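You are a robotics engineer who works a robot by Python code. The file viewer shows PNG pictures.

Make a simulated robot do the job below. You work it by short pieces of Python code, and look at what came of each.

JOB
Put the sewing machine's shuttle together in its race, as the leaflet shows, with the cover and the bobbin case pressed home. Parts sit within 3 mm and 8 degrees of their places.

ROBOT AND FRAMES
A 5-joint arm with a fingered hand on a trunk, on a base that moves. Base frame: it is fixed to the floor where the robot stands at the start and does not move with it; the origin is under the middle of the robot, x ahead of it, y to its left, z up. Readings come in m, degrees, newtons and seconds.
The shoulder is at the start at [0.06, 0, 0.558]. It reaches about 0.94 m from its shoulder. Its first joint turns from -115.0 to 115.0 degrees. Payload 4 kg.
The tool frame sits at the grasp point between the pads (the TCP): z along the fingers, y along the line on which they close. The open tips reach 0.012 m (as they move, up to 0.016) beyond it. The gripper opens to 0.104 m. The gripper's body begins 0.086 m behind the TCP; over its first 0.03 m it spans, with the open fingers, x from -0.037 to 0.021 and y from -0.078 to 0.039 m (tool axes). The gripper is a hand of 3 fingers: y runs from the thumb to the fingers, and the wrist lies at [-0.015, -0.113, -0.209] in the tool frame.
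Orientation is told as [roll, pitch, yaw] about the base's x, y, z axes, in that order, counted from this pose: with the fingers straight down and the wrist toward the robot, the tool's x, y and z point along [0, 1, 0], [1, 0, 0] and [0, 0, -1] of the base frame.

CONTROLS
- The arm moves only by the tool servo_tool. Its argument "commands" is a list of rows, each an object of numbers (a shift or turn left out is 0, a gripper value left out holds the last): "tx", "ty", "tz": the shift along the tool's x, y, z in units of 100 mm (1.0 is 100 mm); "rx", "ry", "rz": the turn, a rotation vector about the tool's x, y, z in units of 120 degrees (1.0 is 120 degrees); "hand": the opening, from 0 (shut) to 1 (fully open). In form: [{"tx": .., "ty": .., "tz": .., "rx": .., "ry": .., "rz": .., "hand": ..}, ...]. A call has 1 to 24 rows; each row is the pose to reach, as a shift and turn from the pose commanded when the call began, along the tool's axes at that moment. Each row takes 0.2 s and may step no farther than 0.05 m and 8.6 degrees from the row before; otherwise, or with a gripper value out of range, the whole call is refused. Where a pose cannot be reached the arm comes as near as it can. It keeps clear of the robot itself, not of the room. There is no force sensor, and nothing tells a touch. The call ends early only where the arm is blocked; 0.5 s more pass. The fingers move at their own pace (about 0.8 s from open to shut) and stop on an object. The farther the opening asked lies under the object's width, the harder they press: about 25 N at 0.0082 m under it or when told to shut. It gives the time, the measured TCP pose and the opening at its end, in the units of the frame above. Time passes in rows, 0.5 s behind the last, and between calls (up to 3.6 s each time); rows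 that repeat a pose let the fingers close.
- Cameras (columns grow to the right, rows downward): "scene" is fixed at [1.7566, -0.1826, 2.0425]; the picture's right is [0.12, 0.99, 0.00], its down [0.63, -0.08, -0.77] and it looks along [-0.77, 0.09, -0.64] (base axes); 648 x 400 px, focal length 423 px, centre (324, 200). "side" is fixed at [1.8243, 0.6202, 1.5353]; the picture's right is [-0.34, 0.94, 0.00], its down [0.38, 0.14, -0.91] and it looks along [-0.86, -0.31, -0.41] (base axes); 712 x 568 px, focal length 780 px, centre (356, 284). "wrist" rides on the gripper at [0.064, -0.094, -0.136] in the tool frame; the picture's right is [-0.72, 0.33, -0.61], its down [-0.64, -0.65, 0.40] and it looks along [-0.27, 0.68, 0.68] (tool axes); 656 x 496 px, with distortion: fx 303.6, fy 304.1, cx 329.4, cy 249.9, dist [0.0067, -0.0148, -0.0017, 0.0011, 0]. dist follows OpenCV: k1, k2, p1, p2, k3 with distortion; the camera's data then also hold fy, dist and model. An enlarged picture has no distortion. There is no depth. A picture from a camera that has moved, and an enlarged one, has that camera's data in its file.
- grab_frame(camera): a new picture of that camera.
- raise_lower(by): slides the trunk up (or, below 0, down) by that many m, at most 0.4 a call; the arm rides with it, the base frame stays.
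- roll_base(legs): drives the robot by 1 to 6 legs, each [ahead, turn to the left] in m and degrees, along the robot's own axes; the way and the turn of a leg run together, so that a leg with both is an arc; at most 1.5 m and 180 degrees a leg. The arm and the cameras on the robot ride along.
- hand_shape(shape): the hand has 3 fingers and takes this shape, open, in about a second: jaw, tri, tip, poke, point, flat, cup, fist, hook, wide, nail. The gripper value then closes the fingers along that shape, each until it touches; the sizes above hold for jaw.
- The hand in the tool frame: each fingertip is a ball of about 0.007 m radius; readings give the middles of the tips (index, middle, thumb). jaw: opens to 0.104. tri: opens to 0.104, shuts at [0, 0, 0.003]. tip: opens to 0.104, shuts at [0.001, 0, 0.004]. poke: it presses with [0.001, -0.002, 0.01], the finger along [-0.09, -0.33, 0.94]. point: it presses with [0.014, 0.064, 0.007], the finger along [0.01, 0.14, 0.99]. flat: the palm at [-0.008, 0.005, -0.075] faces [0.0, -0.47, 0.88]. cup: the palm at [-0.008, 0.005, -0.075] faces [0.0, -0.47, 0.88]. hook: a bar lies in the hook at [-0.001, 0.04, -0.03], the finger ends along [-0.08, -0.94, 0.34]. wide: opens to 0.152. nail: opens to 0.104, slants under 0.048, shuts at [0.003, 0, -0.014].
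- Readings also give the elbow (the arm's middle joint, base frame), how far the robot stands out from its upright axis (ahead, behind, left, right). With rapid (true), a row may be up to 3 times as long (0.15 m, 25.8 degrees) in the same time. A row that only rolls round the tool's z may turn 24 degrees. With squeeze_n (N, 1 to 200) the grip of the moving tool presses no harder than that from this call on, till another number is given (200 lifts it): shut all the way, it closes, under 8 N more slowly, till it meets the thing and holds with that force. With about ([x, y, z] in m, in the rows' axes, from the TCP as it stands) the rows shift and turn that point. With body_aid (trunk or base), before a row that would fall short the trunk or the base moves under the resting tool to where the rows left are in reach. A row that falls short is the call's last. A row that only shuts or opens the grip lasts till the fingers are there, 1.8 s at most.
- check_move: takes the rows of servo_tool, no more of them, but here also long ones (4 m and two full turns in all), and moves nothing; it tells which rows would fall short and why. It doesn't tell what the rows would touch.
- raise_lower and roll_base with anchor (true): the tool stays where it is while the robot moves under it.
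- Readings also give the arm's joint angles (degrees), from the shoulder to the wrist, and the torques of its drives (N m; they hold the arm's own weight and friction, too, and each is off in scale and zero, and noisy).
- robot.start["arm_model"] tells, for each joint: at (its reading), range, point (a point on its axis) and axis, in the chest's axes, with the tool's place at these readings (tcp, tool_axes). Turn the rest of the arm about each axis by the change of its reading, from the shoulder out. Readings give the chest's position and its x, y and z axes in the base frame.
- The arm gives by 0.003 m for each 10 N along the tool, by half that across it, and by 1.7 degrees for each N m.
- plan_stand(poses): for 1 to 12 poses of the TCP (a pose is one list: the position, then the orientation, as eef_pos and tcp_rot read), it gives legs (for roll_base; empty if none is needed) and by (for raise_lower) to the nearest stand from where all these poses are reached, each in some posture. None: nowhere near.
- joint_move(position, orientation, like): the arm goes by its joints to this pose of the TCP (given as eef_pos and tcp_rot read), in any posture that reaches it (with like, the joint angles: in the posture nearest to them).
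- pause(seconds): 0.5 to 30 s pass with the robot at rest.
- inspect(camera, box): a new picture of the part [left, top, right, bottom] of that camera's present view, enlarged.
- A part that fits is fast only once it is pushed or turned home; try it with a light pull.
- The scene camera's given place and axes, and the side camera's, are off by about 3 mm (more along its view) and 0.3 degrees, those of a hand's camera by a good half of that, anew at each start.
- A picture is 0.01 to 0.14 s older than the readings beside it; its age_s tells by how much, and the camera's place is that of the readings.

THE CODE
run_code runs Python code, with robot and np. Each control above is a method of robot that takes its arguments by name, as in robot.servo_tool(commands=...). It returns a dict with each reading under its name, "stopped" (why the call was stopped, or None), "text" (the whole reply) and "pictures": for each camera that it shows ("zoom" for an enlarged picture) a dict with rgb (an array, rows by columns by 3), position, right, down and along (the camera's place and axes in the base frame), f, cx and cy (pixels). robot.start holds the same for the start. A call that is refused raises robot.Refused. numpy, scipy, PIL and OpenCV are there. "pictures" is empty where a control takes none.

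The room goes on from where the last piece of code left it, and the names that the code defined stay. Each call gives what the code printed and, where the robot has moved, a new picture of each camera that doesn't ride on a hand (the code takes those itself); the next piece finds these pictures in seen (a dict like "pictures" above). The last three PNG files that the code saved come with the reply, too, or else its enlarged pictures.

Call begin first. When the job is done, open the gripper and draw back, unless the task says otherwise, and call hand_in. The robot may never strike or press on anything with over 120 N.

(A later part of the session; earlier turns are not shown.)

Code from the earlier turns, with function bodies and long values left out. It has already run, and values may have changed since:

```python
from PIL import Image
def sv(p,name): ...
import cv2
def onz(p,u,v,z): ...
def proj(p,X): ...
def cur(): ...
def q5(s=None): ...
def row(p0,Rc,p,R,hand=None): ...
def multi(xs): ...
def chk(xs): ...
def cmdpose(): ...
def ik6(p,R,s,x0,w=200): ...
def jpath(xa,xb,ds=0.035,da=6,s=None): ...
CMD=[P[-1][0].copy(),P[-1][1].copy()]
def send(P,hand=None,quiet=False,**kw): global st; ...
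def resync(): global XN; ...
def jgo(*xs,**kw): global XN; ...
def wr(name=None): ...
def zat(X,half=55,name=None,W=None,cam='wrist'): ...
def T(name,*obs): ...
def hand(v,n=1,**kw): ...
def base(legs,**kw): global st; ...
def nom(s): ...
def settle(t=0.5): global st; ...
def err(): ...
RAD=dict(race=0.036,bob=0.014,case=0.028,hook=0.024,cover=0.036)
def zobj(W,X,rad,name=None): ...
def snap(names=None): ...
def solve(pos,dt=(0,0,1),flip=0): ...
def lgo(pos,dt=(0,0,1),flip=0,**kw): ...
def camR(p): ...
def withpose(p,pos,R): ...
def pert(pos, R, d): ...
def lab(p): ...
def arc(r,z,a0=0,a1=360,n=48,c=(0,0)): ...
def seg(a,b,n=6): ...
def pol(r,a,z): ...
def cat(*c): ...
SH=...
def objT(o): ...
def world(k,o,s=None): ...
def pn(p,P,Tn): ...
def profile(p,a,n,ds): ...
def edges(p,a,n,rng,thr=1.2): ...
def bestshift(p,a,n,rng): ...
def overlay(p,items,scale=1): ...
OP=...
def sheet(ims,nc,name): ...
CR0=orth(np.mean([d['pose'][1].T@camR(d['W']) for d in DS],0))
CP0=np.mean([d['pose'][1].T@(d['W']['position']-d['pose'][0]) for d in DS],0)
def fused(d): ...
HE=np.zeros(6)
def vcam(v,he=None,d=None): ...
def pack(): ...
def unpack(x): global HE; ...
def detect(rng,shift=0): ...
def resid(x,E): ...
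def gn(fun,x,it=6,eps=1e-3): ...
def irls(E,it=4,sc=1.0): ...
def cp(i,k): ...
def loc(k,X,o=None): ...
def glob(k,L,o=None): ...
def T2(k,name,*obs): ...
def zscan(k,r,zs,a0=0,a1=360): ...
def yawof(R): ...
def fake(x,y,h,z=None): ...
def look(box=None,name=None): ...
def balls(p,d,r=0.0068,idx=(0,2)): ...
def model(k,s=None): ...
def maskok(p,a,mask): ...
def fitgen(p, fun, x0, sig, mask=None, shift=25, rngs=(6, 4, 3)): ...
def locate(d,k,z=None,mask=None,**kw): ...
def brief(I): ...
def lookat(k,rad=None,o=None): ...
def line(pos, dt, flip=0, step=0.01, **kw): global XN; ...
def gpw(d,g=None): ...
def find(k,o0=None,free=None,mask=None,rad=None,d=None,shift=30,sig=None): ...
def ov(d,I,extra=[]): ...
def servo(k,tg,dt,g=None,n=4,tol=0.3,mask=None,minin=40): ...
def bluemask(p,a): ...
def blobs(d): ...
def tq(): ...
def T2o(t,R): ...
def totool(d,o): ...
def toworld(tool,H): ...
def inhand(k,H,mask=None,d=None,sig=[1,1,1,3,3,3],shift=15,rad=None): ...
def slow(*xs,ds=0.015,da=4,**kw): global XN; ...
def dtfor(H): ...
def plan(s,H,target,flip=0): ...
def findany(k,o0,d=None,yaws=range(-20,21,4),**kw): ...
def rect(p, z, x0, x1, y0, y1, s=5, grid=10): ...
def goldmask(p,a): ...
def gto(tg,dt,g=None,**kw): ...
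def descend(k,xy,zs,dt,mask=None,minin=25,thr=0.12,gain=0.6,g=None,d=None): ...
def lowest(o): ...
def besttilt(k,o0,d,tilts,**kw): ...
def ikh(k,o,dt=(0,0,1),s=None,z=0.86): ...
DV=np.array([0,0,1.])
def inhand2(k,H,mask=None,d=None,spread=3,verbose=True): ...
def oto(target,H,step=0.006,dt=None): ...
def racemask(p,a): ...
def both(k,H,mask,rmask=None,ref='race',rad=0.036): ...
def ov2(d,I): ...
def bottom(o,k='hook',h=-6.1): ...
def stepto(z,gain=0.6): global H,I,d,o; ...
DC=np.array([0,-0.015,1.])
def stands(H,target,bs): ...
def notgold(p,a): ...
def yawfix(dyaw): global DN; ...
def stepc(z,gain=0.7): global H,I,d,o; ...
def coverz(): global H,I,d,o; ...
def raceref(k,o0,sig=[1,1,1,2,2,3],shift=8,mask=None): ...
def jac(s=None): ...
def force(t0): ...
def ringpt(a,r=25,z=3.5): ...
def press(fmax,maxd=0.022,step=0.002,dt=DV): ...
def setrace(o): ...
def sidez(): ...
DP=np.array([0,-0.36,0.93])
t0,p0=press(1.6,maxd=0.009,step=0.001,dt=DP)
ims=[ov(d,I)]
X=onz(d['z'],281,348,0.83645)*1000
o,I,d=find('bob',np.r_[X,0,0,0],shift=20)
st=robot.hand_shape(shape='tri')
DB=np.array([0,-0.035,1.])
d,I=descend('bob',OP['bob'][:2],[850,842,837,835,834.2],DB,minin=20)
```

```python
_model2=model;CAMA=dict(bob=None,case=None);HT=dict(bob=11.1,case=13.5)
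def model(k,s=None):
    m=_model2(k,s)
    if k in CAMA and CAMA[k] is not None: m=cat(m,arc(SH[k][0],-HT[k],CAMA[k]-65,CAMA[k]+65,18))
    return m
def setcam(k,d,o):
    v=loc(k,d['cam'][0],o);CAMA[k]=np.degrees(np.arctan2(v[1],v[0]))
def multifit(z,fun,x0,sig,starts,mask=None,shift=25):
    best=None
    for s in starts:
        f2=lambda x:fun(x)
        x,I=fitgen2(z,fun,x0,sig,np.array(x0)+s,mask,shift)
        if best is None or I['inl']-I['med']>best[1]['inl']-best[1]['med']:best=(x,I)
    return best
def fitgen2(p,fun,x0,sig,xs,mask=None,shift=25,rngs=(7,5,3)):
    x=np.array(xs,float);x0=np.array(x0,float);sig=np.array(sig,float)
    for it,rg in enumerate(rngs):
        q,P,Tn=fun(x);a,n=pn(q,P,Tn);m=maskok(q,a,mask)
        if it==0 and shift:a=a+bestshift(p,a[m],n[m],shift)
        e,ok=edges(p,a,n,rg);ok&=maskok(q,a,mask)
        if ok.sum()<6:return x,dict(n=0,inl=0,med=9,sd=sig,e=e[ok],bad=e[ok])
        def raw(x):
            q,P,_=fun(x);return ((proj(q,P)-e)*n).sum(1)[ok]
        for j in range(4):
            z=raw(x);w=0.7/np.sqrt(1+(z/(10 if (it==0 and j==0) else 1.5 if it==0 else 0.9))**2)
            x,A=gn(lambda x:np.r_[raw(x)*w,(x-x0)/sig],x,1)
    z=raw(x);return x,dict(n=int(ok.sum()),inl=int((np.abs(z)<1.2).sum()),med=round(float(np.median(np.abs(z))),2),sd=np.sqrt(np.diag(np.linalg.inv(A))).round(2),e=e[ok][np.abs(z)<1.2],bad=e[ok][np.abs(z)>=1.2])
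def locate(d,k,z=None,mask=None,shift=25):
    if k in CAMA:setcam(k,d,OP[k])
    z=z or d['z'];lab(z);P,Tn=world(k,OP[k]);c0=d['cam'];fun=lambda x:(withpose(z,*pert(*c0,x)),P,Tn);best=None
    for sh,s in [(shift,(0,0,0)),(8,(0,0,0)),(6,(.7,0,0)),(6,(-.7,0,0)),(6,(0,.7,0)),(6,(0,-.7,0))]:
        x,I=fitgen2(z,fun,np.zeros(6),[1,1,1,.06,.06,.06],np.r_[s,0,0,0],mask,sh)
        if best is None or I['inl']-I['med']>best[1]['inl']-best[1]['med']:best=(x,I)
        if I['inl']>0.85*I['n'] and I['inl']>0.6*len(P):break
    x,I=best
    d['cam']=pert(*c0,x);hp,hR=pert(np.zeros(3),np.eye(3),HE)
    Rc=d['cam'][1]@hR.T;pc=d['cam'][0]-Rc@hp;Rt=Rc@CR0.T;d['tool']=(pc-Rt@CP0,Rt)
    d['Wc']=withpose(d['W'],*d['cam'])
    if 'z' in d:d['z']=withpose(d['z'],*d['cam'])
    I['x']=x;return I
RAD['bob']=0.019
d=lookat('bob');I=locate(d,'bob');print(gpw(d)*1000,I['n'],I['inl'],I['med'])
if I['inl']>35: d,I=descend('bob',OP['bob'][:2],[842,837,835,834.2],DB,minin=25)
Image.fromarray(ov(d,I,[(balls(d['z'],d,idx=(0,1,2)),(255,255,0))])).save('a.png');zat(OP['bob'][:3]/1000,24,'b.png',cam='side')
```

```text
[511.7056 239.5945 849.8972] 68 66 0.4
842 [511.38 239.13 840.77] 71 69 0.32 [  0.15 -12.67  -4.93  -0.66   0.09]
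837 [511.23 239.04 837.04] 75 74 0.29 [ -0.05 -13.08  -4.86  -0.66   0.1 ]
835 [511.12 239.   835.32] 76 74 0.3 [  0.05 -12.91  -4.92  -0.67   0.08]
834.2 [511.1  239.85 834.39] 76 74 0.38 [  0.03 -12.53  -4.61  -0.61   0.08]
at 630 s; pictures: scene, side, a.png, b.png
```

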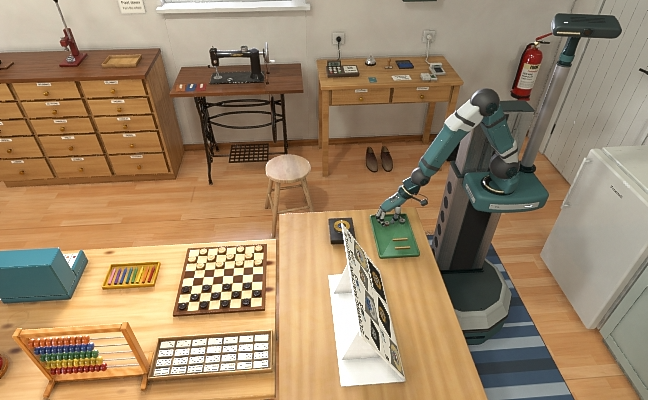

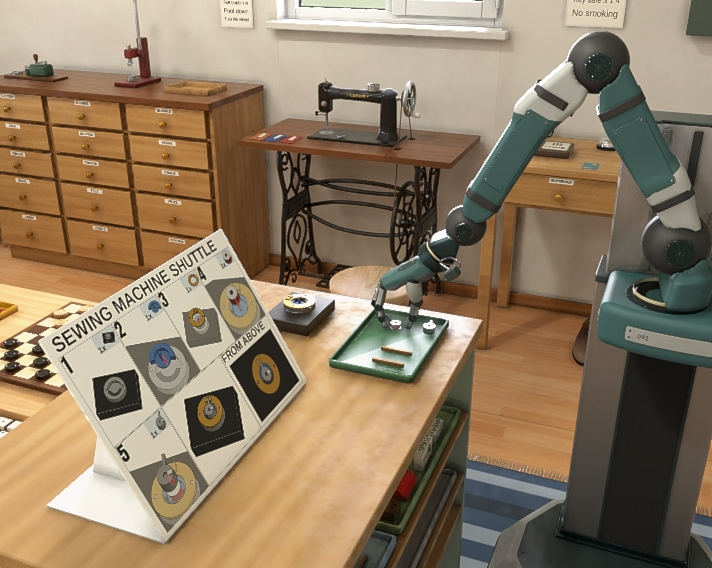

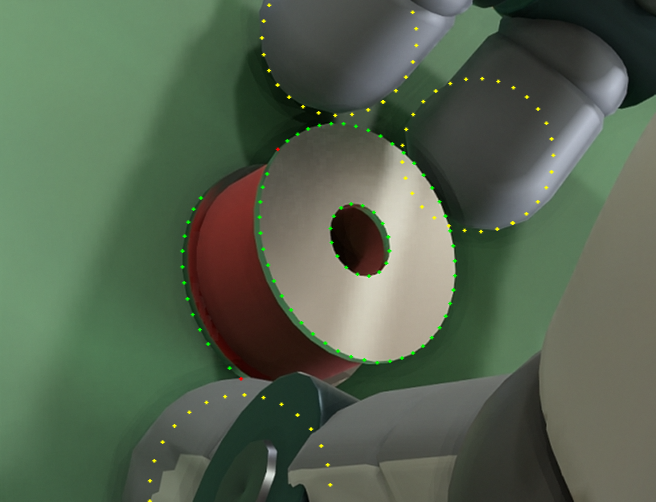

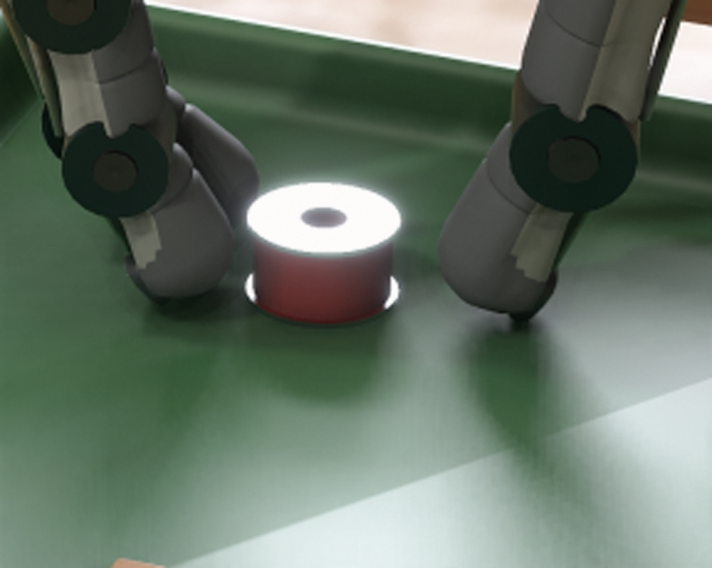

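```python
hand(0,3,squeeze_n=5);settle(0.5);print(st['opening'],st['fingertips'],tq())
d=lookat('bob');H=totool(d,OP['bob']);H,o,I,d=inhand2('bob',H,d=d);ims=[ov(d,I)]
line(CMD[0]+[0,0,0.008],DB,step=0.002)
H,o,I,d=inhand2('bob',H);settle(3);H,o,I,d=inhand2('bob',H);print(st['fingertips'],tq());ims.append(ov(d,I))
print([(H[1].T@(np.array(f)-H[0])*1000).round(1) for f in st['fingertips']])
sheet(ims,2,'a.png');zat(OP['bob'][:3]/1000+[0,0,0.005],24,'b.png',cam='side')
```

```text
0.0118 [[0.0089, 0.0119, 0.0038], [-0.0086, 0.0131, 0.0036], [0.0005, -0.015, 0.0031]] [  0.09 -12.45  -4.58  -0.6    0.06]
world [509.71 240.3  837.39   0.4   -1.11   5.55] shift [-1.36 -1.09 -0.98] turn [ 0.26  1.26 -3.02] 50 41 0.33 0.0118
world [510.69 240.37 845.29  -0.26  -1.17   2.55] shift [0.44 0.41 0.3 ] turn [-0.56 -0.12  3.04] 56 50 0.19 0.0117
world [510.22 240.23 845.13   0.58  -0.81   2.53] shift [-0.43  0.09  0.11] turn [ 0.88 -0.27  0.  ] 59 51 0.22 0.012
[[0.0087, 0.0127, 0.0037], [-0.0086, 0.0131, 0.0036], [-0.0008, -0.0153, 0.0028]] [  0.1  -12.58  -4.92  -0.69   0.08]
[array([  9.6, -12.2,  -2.2]), array([ -7.7, -13.5,  -1.9]), array([-1.5, 15.3, -2.4])]
at 638 s; pictures: scene, side, a.png, b.png
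```

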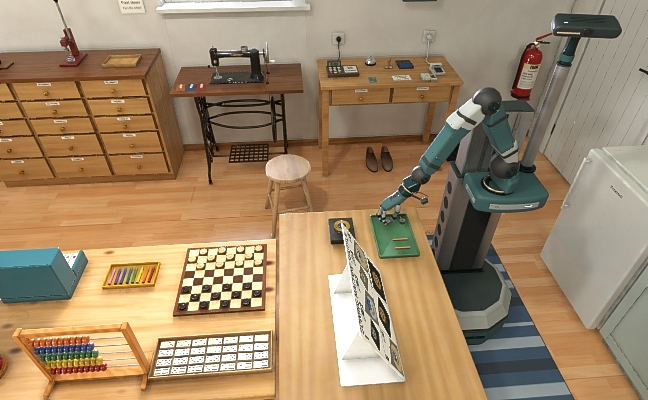

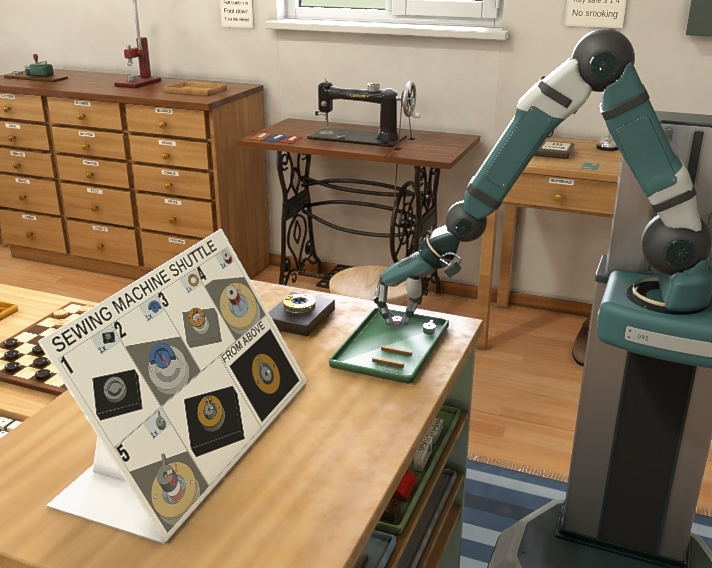

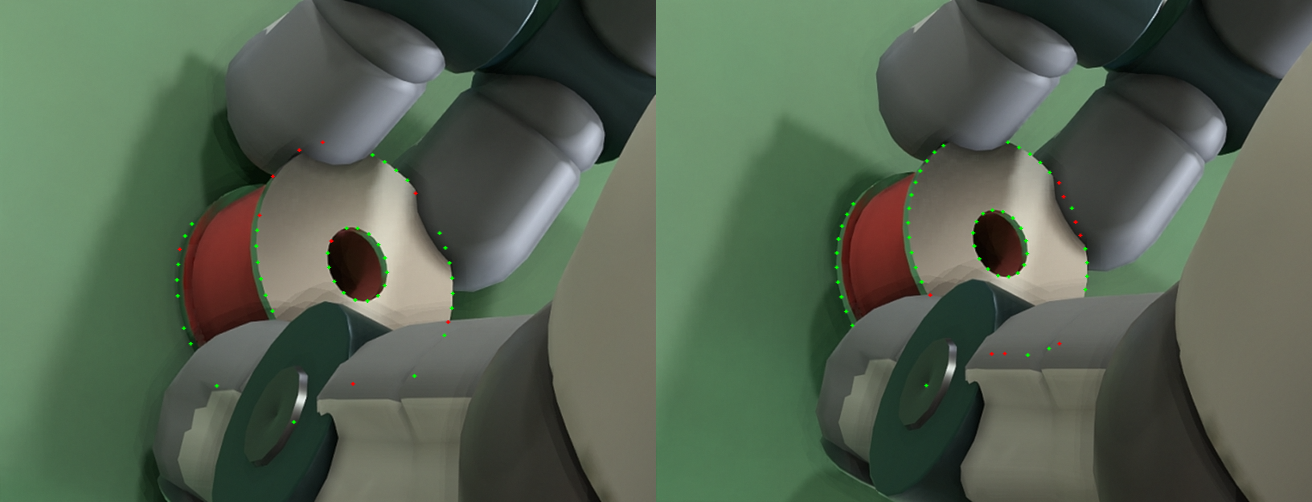

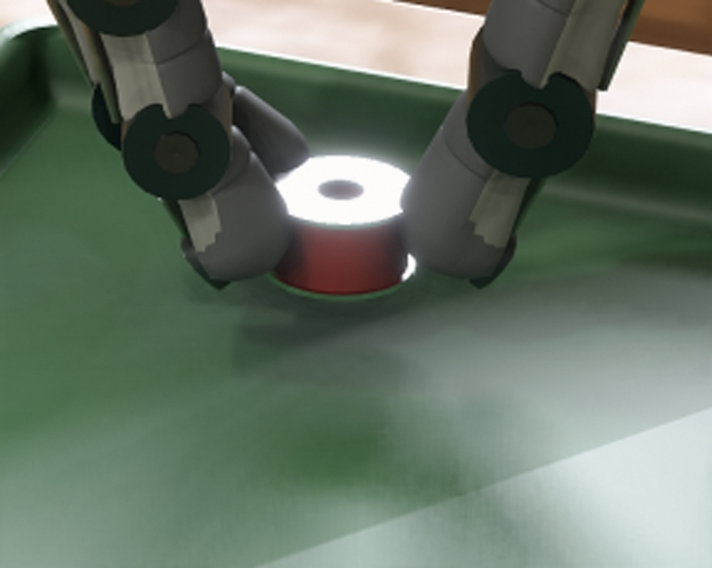

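```python
oto([511,238,895],H,0.006);oto([520,50,900],H,0.012)
o,I,d=raceref('cover',OP['cover'],shift=25)
I=locate(d,'cover');z=zobj(d['Wc'],OP['hook'][:3]/1000+[0,0,0.005],0.02);lab(z);d['z']=withpose(z,*d['cam'])
oh,Ih,d=find('hook',OP['hook'],d=d,sig=[1,1,.2,1e-3,1e-3,3],shift=8,mask=bluemask);print(oh-OP['race'],Ih['n'],Ih['inl'])
ex=[(proj(d['z'],glob('hook',arc(2.55,zz,n=16)[0],oh)),(255,0,255)) for zz in (-4.45,9.7)]+[(proj(d['z'],glob('hook',[0,0,12.4],oh)),(255,255,0))]
Image.fromarray(ov(d,Ih,ex)).save('a.png');sv(d['W'],'b.png')
```

```text
cover [-0.16  0.71  3.32 -0.08  0.05 -0.05] 100 89 0.2
[-0.3199 -0.4686 -1.2696  0.2613 -0.2176 -0.1624] 43 32
at 644 s; pictures: scene, side, a.png, b.png
```

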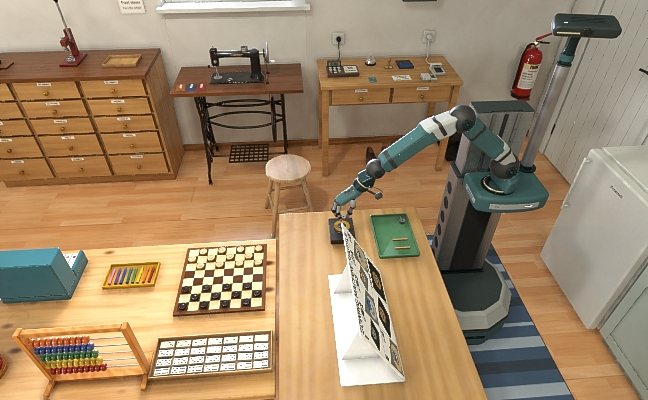

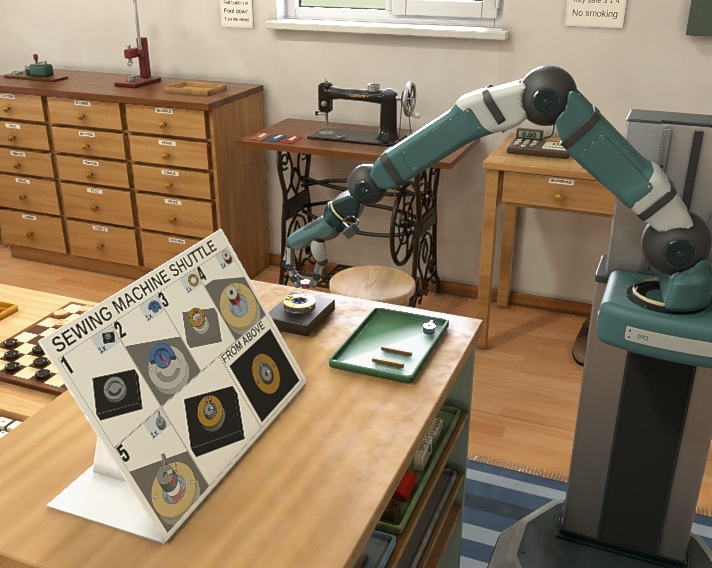

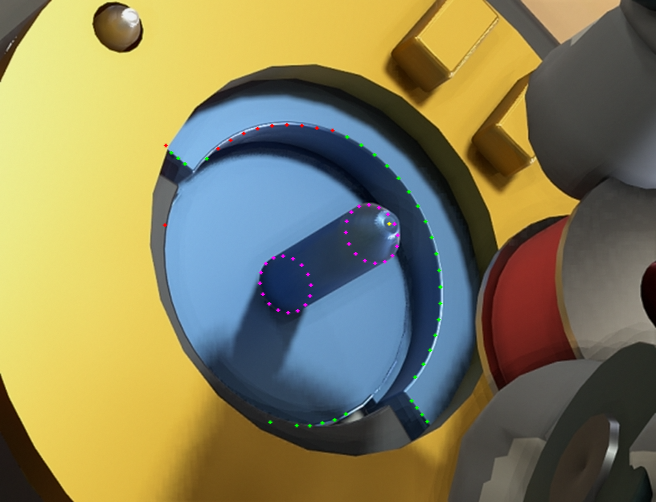

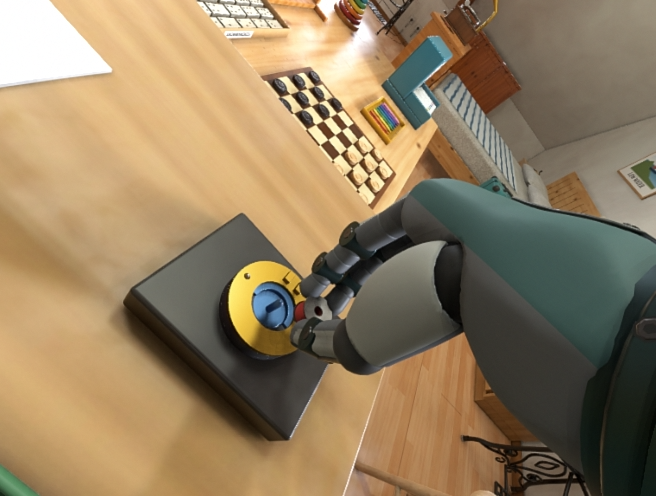

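```python
TG=OP['race'][:2]+[-0.25,-0.35]
oto([*TG,897],H,0.005);oto([*TG,887],H,0.003);DN=CMD[1].T@np.array([0,0,-1.])
def meas(k,mask=None):
    global H,o,I,d
    H,o,I,d=both(k,H,mask,goldmask,ref='cover',rad=0.036);b=bottom(o,k,-HT[k]);print('   bottom',(b-[*TG,0]).round(2),'top',(o[:2]-TG).round(2))
    return b
def stepk(k,z,gain=0.5):
    b=bottom(o,k,-HT[k]);e=np.r_[(TG-b[:2])*gain,z-b[2]]/1000
    line(CMD[0]+e,DN,step=0.001);return meas(k)
meas('bob');stepk('bob',873.5,0.8);stepk('bob',872)
sheet([cv2.resize(a,(656,500)) for a in ov2(d,I)],2,'a.png');zat(OP['race'][:3]/1000+[0,0,0.012],24,'b.png',cam='side')
```

```text
world [531.51  42.36 887.56  -0.09  -1.03   6.66] shift [-0.   -0.29 -0.19] turn [-0.38  1.07 -2.99] 54 50 0.21 0.0128
   ref 79 76 0.12 [ 0.08  0.23 -0.31 -0.   -0.   -0.  ] [0.2  0.21 0.22] tq [  0.08 -19.22  -7.06  -0.66   0.08]
   bottom [ -0.41   0.06 876.46] top [-0.61  0.08]
world [531.48  42.17 885.2   -0.2   -1.03   6.61] shift [ 0.05 -0.09 -0.14] turn [-0.1  -0.03  0.06] 53 50 0.14 0.0128
   ref 75 73 0.14 [ 0.28  0.01  0.4   0.    0.   -0.  ] [0.2  0.2  0.22] tq [  0.07 -19.23  -7.    -0.69   0.08]
   bottom [ -0.44  -0.15 874.1 ] top [-0.63 -0.11]
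world [531.61  42.68 882.77   0.18  -0.96   6.49] shift [ 0.04 -0.05 -0.07] turn [ 0.33 -0.04  0.12] 54 52 0.22 0.0128
   ref 77 74 0.15 [-0.42  0.26  0.01 -0.   -0.01 -0.  ] [0.2  0.2  0.21] tq [  0.05 -19.1   -7.04  -0.69   0.09]
   bottom [ -0.32   0.44 871.67] top [-0.51  0.4 ]
at 649 s; pictures: scene, side, a.png, b.png
```

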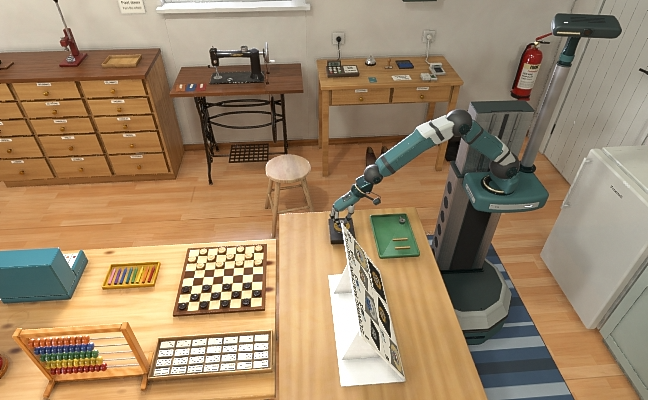

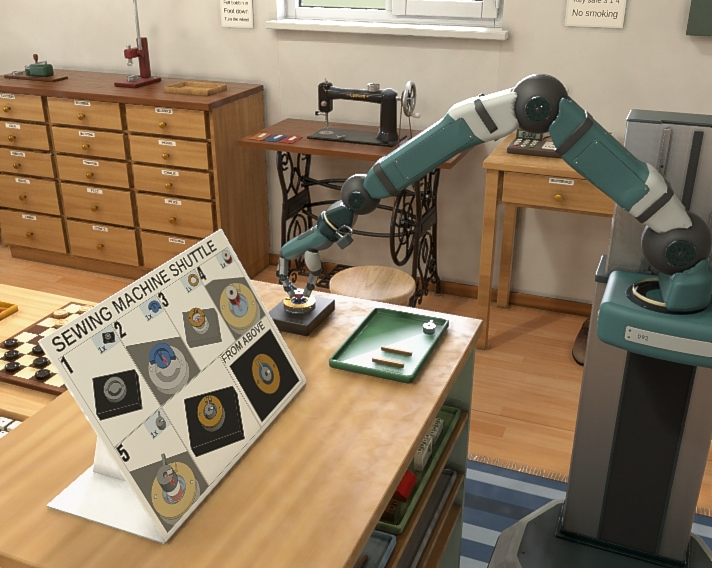

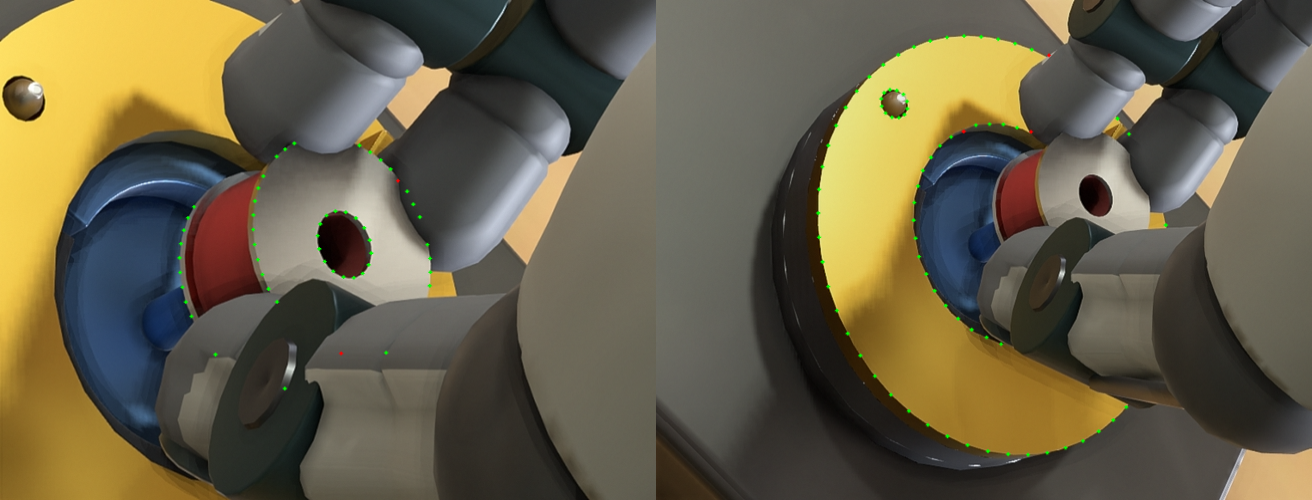

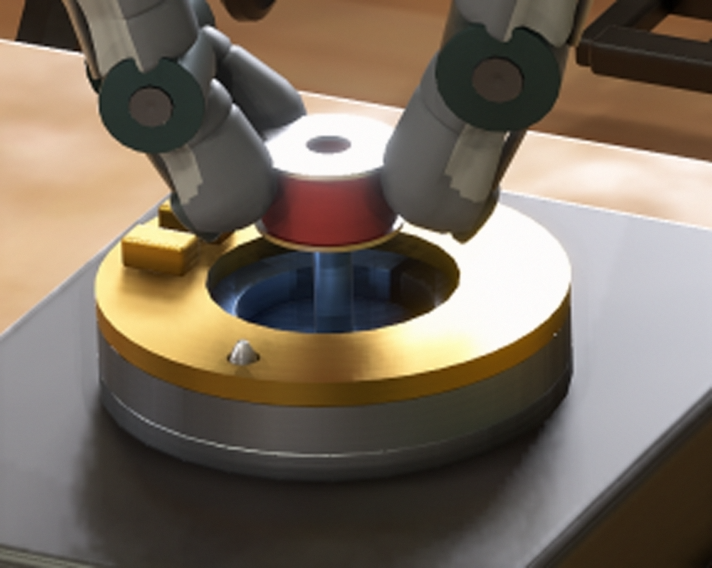

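```python
import inspect as _ins
b=meas('bob')
Image.fromarray(ov(d,I)).save('a.png') if isinstance(ov(d,I),np.ndarray) else None
z=zat(np.r_[TG,868]/1000,22,'b.png',cam='side')
print(TG,HT,RAD)
```

```text
world [531.59  42.64 882.76  -0.02  -1.06   3.49] shift [-0.02  0.04  0.05] turn [-0.13 -0.04  3.01] 51 50 0.18 0.0128
   ref 76 73 0.16 [-0.4   0.25 -0.01 -0.   -0.01 -0.  ] [0.2  0.2  0.22] tq [  0.01 -19.03  -7.03  -0.69   0.09]
   bottom [ -0.32   0.35 871.66] top [-0.53  0.36]
[532.1135  42.281 ] {'bob': 11.1, 'case': 13.5} {'race': 0.036, 'bob': 0.019, 'case': 0.028, 'hook': 0.024, 'cover': 0.036}
at 650 s; pictures: scene, side, a.png, b.png
```

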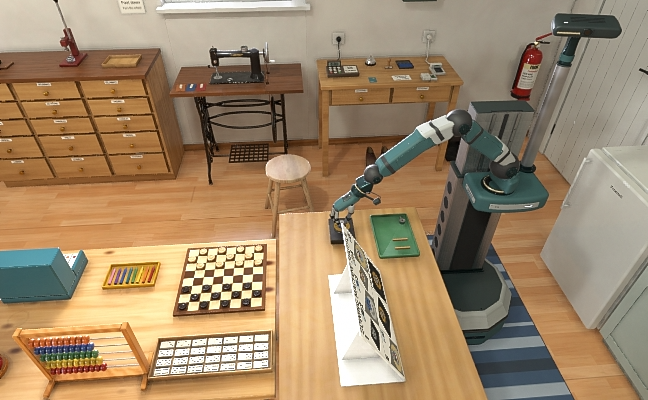

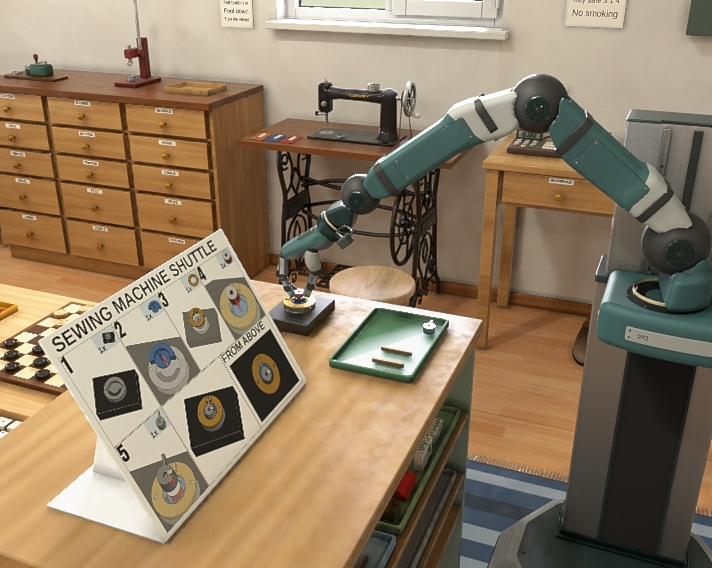

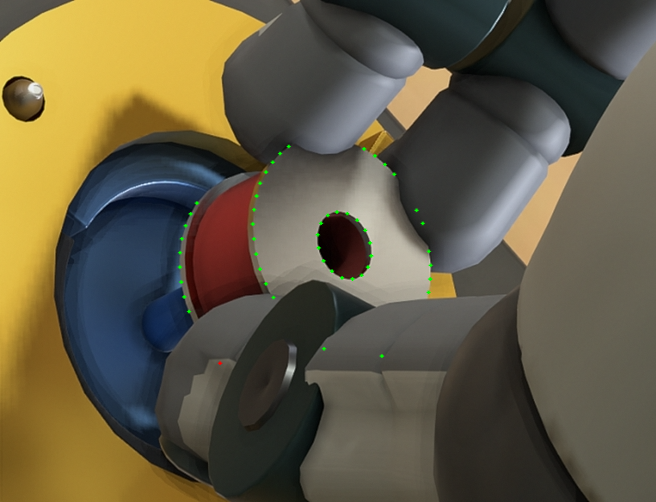

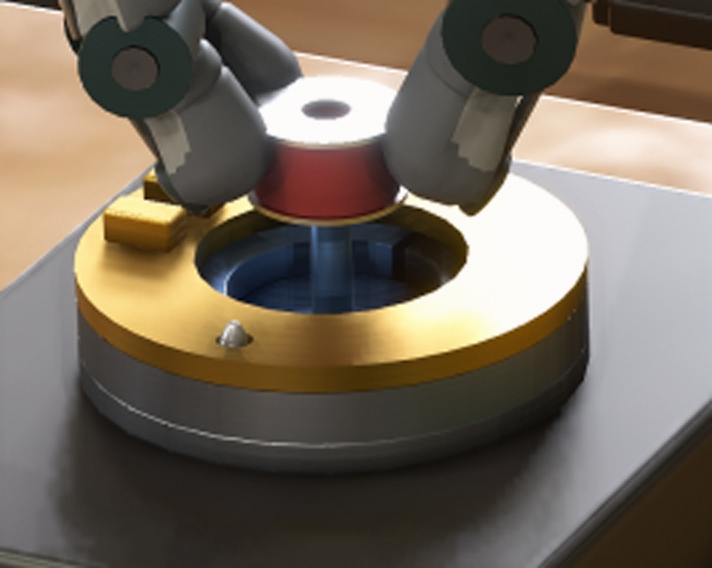

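```python
for zt in [870.3,868.8]:
    b=stepk('bob',zt)
    if abs(tq()[3]+0.69)>0.15: print('contact');break
Image.fromarray(ov(d,I)).save('a.png') if isinstance(ov(d,I),np.ndarray) else None
z=zat(np.r_[TG,868]/1000,22,'b.png',cam='side')
```

```text
world [532.53  42.35 880.35   0.17  -1.02   0.47] shift [ 0.02 -0.04 -0.01] turn [ 0.34 -0.2   2.95] 56 52 0.24 0.0129
   ref 74 73 0.15 [ 0.33 -0.22  0.33  0.   -0.   -0.01] [0.2  0.2  0.22] tq [  0.07 -19.31  -7.02  -0.71   0.08]
   bottom [  0.61   0.11 869.25] top [0.41 0.07]
world [531.6   42.36 880.13  -0.01  -1.78   0.69] shift [-0.04  0.09  0.2 ] turn [-0.24  0.83 -0.15] 55 52 0.22 0.0129
   ref 74 72 0.14 [-0.26  0.52  0.63 -0.01 -0.01 -0.01] [0.2  0.2  0.22] tq [  0.24 -19.15  -7.14  -0.73   0.07]
   bottom [ -0.17   0.07 869.03] top [-0.51  0.08]
at 652 s; pictures: scene, side, a.png, b.png
```

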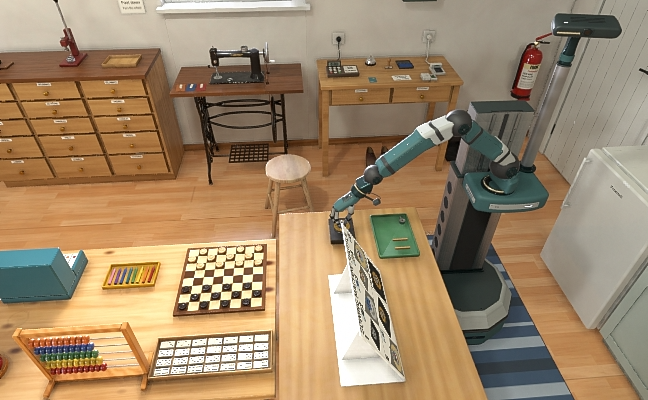

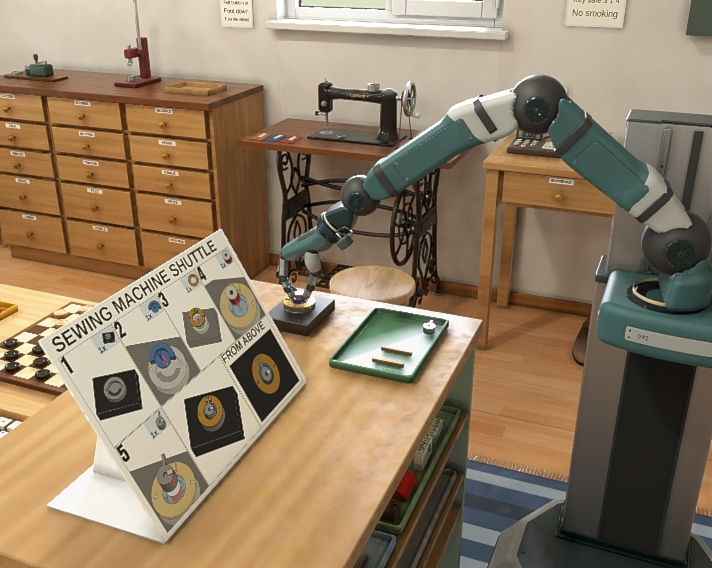

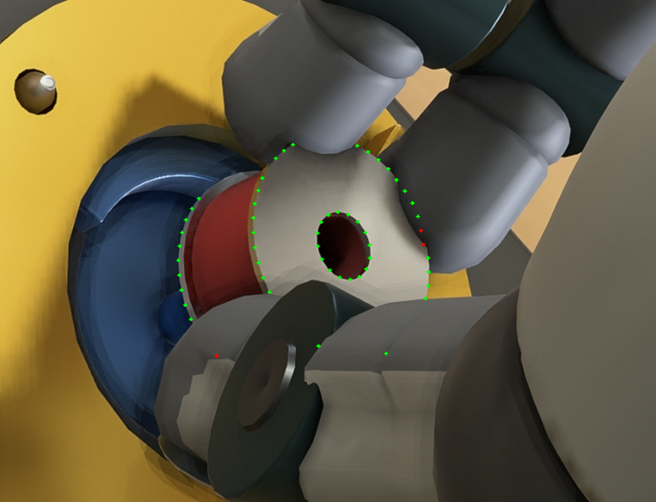

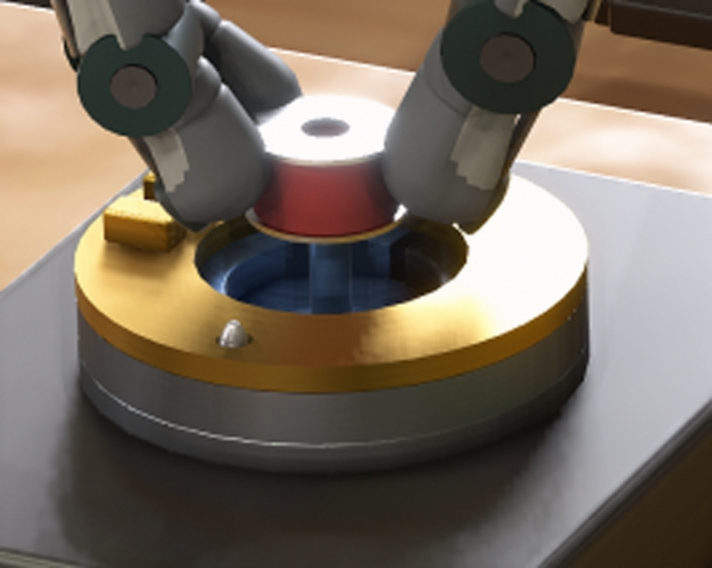

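```python
for zt in [867.5,866.0,864.8]:
    b=stepk('bob',zt)
    if abs(tq()[3]+0.70)>0.15: print('contact');break
Image.fromarray(ov(d,I)).save('a.png') if isinstance(ov(d,I),np.ndarray) else None
z=zat(np.r_[TG,868]/1000,22,'b.png',cam='side')
```

```text
world [531.66  42.35 878.46   0.07  -1.76   0.74] shift [ 0.   -0.02 -0.02] turn [-0.    0.01 -0.03] 55 51 0.25 0.0129
   ref 71 69 0.15 [ 0.29  0.11  0.84  0.   -0.    0.  ] [0.2  0.2  0.23] tq [  0.28 -19.21  -7.05  -0.73   0.06]
   bottom [ -0.12   0.08 867.37] top [-0.46  0.07]
world [531.72  42.37 877.37  -0.14  -1.69   0.66] shift [ 0.04 -0.07 -0.09] turn [-0.12 -0.1   0.05] 55 50 0.23 0.0129
   ref 72 72 0.12 [ 0.54  0.37  0.12 -0.    0.   -0.01] [0.2  0.2  0.22] tq [  0.27 -19.24  -7.03  -0.77   0.08]
   bottom [ -0.06   0.06 866.28] top [-0.39  0.09]
world [531.75  42.29 875.64  -0.1   -1.59   0.69] shift [-0.03  0.03  0.06] turn [ 0.03 -0.07 -0.04] 56 52 0.21 0.0129
   ref 71 71 0.13 [-0.46  0.09  0.36 -0.   -0.01 -0.  ] [0.19 0.2  0.21] tq [  0.26 -19.33  -7.04  -0.73   0.06]
   bottom [ -0.05  -0.01 864.55] top [-0.36  0.01]
at 655 s; pictures: scene, side, a.png, b.png
```

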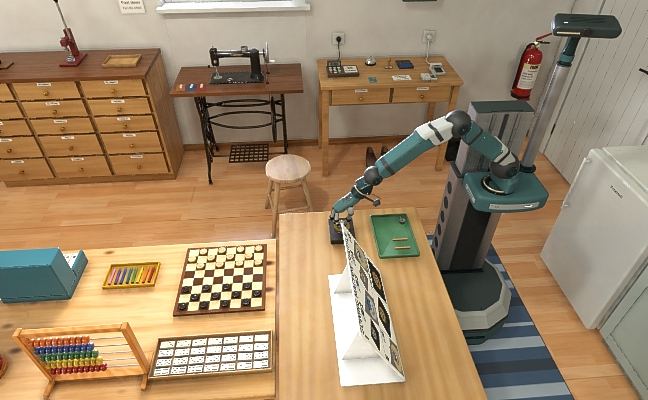

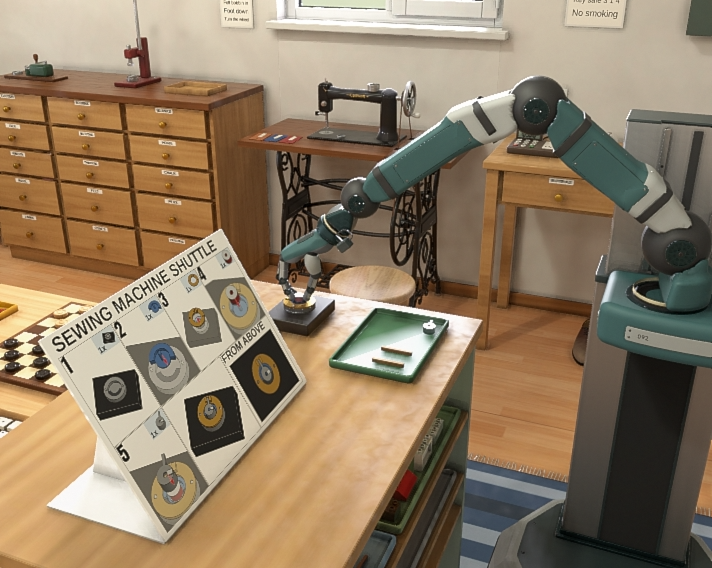

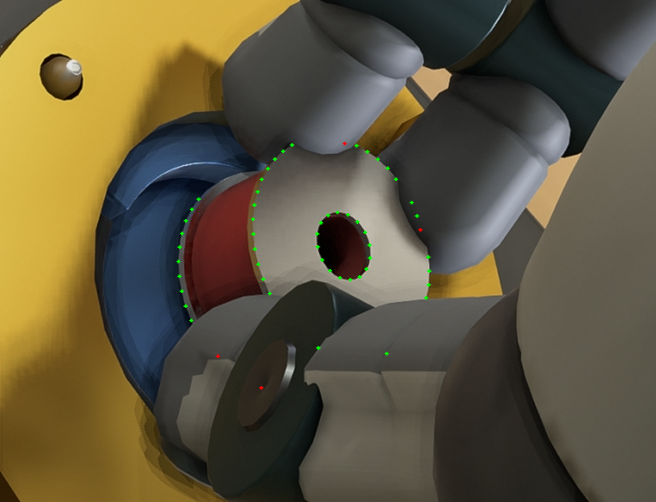

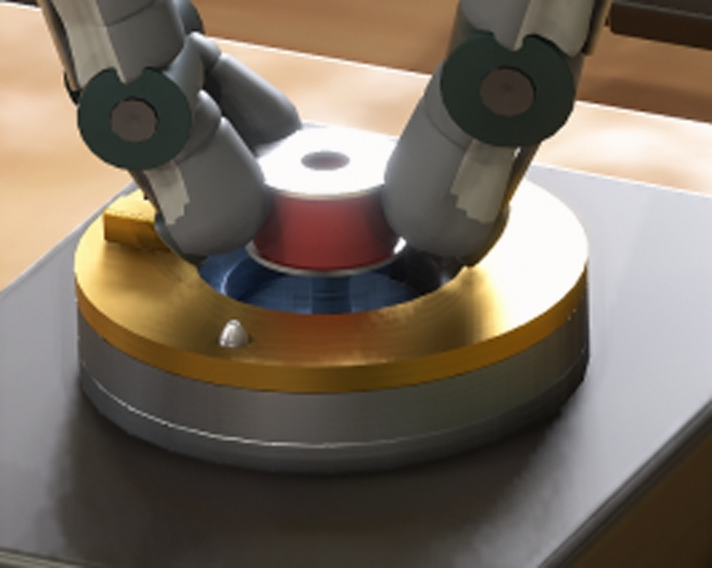

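```python
line(CMD[0]+[0,0,0.001],DN,step=0.001)
hand(0.2,3);print(st['opening'],st['fingertips'],tq())
z=zat(np.r_[TG,868]/1000,22,'a.png',cam='side')
d=lookat('cover',0.036);Image.fromarray(d['z']['rgb']).save('b.png')
```

```text
0.0205 [[0.0094, 0.017, 0.0037], [-0.0094, 0.0175, 0.0038], [0.0009, -0.019, 0.0027]] [  0.21 -19.2   -6.99  -0.75   0.08]
at 658 s; pictures: scene, side, a.png, b.png
```

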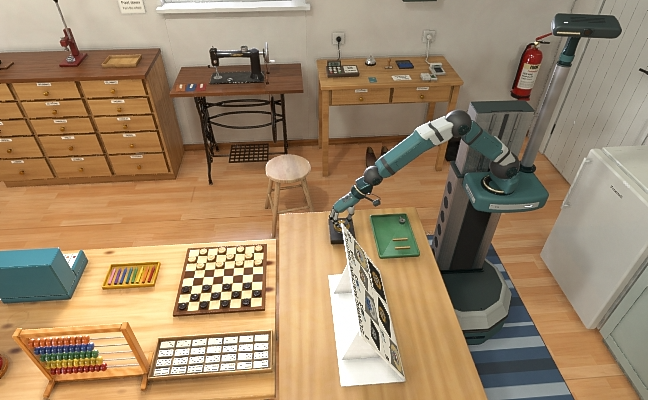

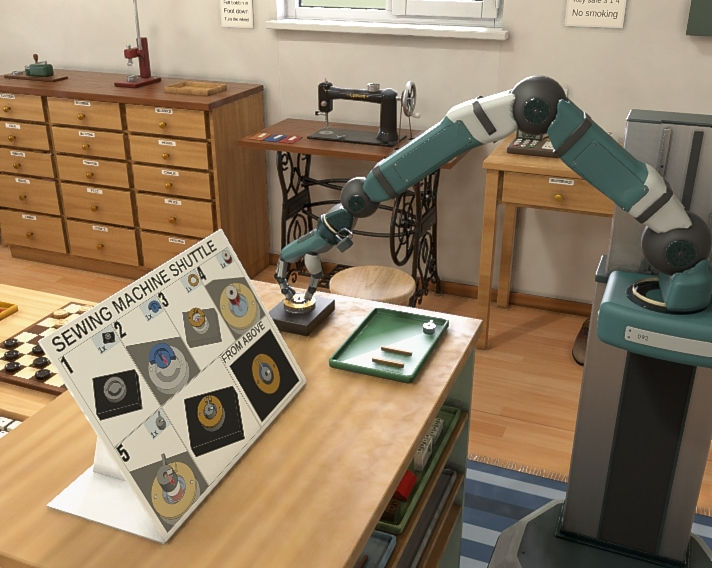

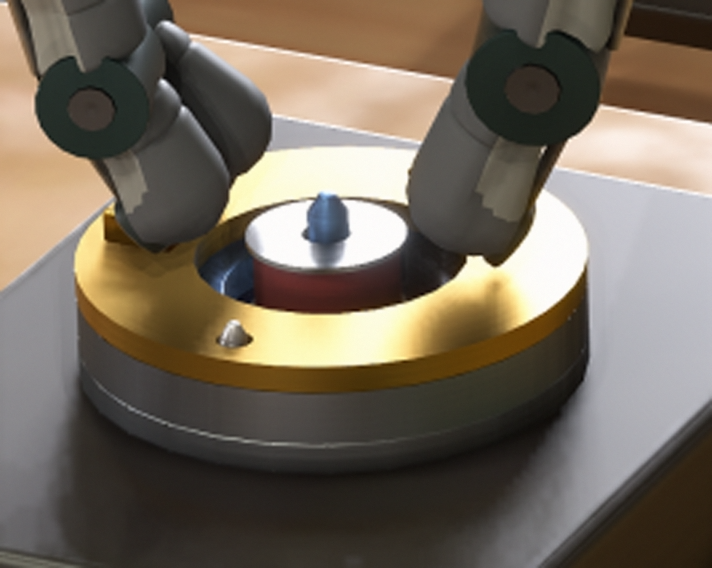

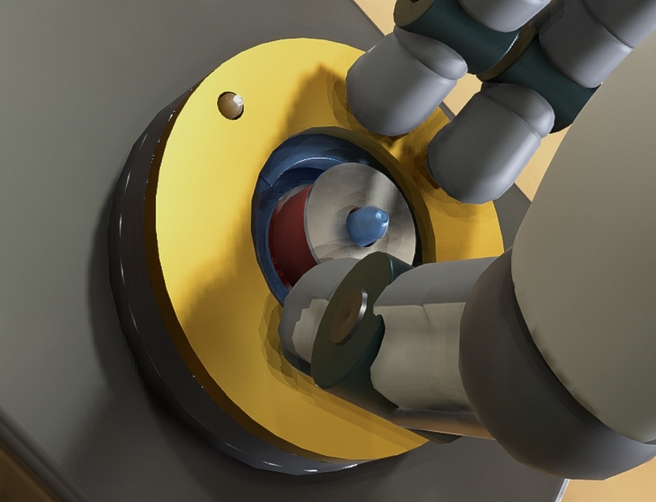

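```python
line(CMD[0]+[0,0,0.02],DN,step=0.005)
hand(0.7,3,squeeze_n=200)
d=lookat('cover',0.036);I2=locate(d,'cover',mask=goldmask,shift=15);print(I2['n'],I2['inl'],I2['med'],I2['x'].round(2))
Image.fromarray(d['z']['rgb']).save('b.png')
z=zobj(d['Wc'],np.r_[TG,865]/1000,RAD['bob']+0.002);lab(z);d['z']=withpose(z,*d['cam'])
o,I,d=find('bob',np.r_[TG,865,0,0,0],d=d,sig=[1,1,2,2,2,1],shift=8);print(o.round(2),I['n'],I['inl'],I['med'])
Image.fromarray(ov(d,I)).save('a.png')
OP['bob']=o.copy()
print({k:v.round(2) for k,v in OP.items()})
print(DN,DV,DB,DC,DP)
```

```text
104 100 0.14 [-0.06 -0.88 -0.01  0.01 -0.    0.  ]
[531.54  40.99 864.03  -0.93   0.34   0.  ] 79 59 0.52
{'race': array([532.36,  42.63, 859.15,   0.  ,   0.  , -93.36]), 'hook': array([531.96,  42.  , 857.96,   0.26,  -0.22, -93.55]), 'cover': array([532.36,  42.63, 862.65,   0.  ,   0.  , -93.36]), 'bob': array([531.54,  40.99, 864.03,  -0.93,   0.34,   0.  ]), 'case': array([505.81, 303.5 , 838.74,   0.  ,   0.  , 184.91])}
[ 0.0125 -0.0433  0.999 ] [0. 0. 1.] [ 0.    -0.035  1.   ] [ 0.    -0.015  1.   ] [ 0.   -0.36  0.93]
at 661 s; pictures: scene, side, b.png, a.png
```

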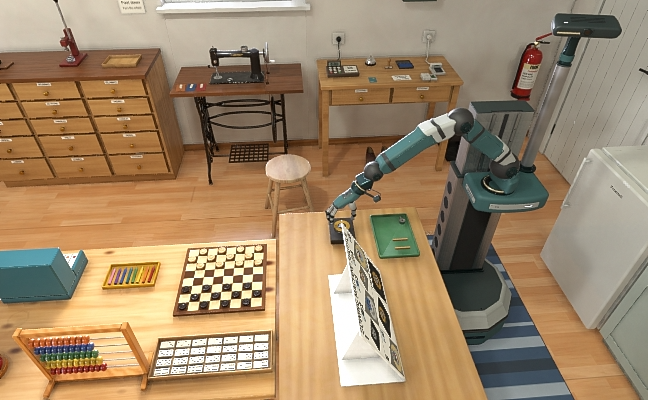

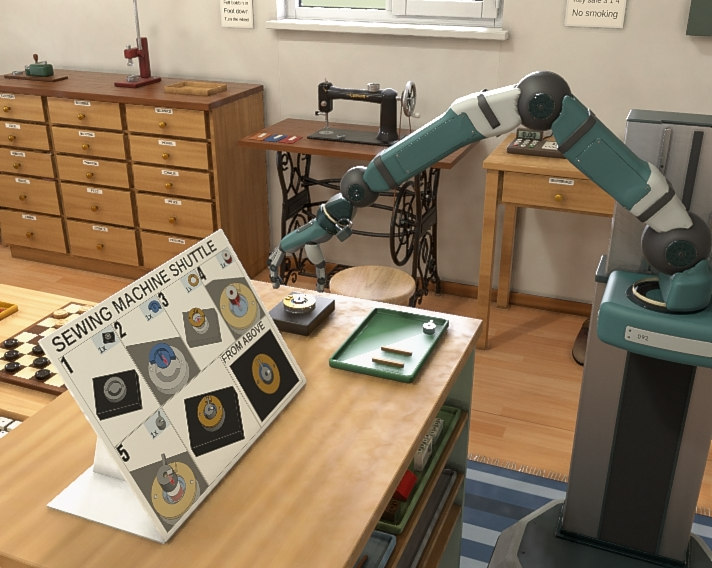

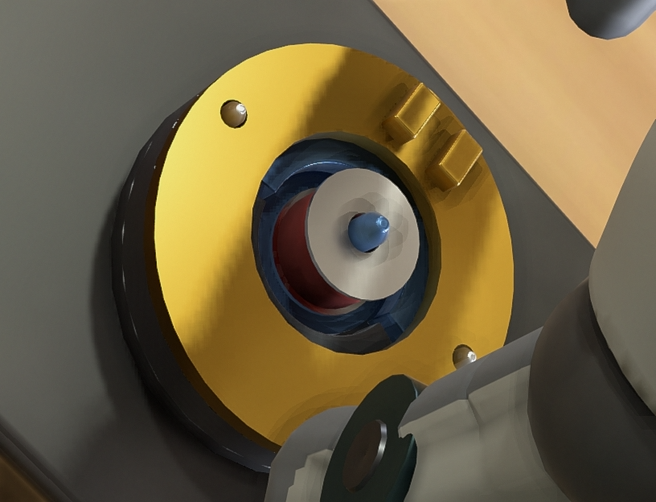

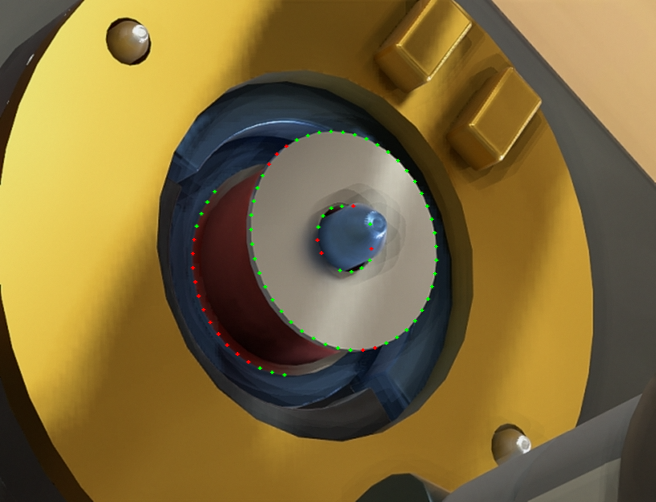

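```python
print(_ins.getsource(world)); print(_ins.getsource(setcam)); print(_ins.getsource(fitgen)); print(SH['case'][0].shape if isinstance(SH['case'],tuple) else type(SH['case']), CAMA)
p0=CMD[0].copy();res=[];ims=[]
for off in [(0,0,0.0),(-0.05,0.02,0.0),(-0.075,-0.055,0.0),(0.02,0.05,0.0)]:
    line(p0+np.array(off)+[0,0,0.005],DN,step=0.01)
    d=lookat('cover',0.036);I2=locate(d,'cover',mask=goldmask,shift=15)
    z=zobj(d['Wc'],np.r_[TG,865]/1000,RAD['bob']+0.002);lab(z);d['z']=withpose(z,*d['cam'])
    o,I,d=find('bob',np.r_[TG,864.8,0,0,0],d=d,sig=[1,1,0.01,.01,.01,.01],shift=8)
    ray=o[:3]/1000-d['cam'][0];ray/=-ray[2]
    print(off,I2['n'],I2['inl'],I2['med'],o.round(2),I['n'],I['inl'],I['med'],ray.round(2));res.append((o[:2],ray[:2]));ims.append(ov(d,I))
sheet(ims,2,'a.png')
A=np.vstack([np.c_[np.eye(2),r[1]] for r in res]);bb=np.concatenate([r[0] for r in res]);s=np.linalg.lstsq(A,bb,rcond=None)[0];print(s,(A@s-bb).round(2))
```

```text
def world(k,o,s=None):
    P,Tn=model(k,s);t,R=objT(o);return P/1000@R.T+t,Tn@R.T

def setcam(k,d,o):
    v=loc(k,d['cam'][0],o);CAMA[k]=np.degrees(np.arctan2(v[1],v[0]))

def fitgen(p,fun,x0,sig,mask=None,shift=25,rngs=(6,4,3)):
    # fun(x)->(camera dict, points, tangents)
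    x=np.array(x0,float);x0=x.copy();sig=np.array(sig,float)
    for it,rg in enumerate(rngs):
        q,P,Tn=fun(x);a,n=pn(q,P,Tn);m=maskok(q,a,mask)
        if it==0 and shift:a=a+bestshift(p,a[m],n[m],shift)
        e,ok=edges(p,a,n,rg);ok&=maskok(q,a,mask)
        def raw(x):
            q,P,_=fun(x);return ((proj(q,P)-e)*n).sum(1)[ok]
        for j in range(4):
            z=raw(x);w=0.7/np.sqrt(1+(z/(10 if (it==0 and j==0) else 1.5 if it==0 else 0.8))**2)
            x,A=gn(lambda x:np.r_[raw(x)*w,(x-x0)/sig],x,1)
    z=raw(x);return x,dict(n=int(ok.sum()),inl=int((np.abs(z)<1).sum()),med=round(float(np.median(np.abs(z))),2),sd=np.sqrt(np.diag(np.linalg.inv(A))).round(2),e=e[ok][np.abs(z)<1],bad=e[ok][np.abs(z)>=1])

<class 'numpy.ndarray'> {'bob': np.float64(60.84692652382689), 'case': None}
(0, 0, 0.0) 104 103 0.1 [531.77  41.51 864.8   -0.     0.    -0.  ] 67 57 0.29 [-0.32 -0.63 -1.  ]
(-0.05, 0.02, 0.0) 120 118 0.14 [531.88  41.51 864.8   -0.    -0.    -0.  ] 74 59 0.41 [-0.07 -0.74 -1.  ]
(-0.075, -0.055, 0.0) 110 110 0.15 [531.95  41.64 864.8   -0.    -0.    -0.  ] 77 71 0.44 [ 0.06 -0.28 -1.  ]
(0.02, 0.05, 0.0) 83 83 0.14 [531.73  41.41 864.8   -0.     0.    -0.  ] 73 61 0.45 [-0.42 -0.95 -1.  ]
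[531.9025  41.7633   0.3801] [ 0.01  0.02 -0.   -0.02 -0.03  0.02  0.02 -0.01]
at 670 s; pictures: scene, side, a.png
```

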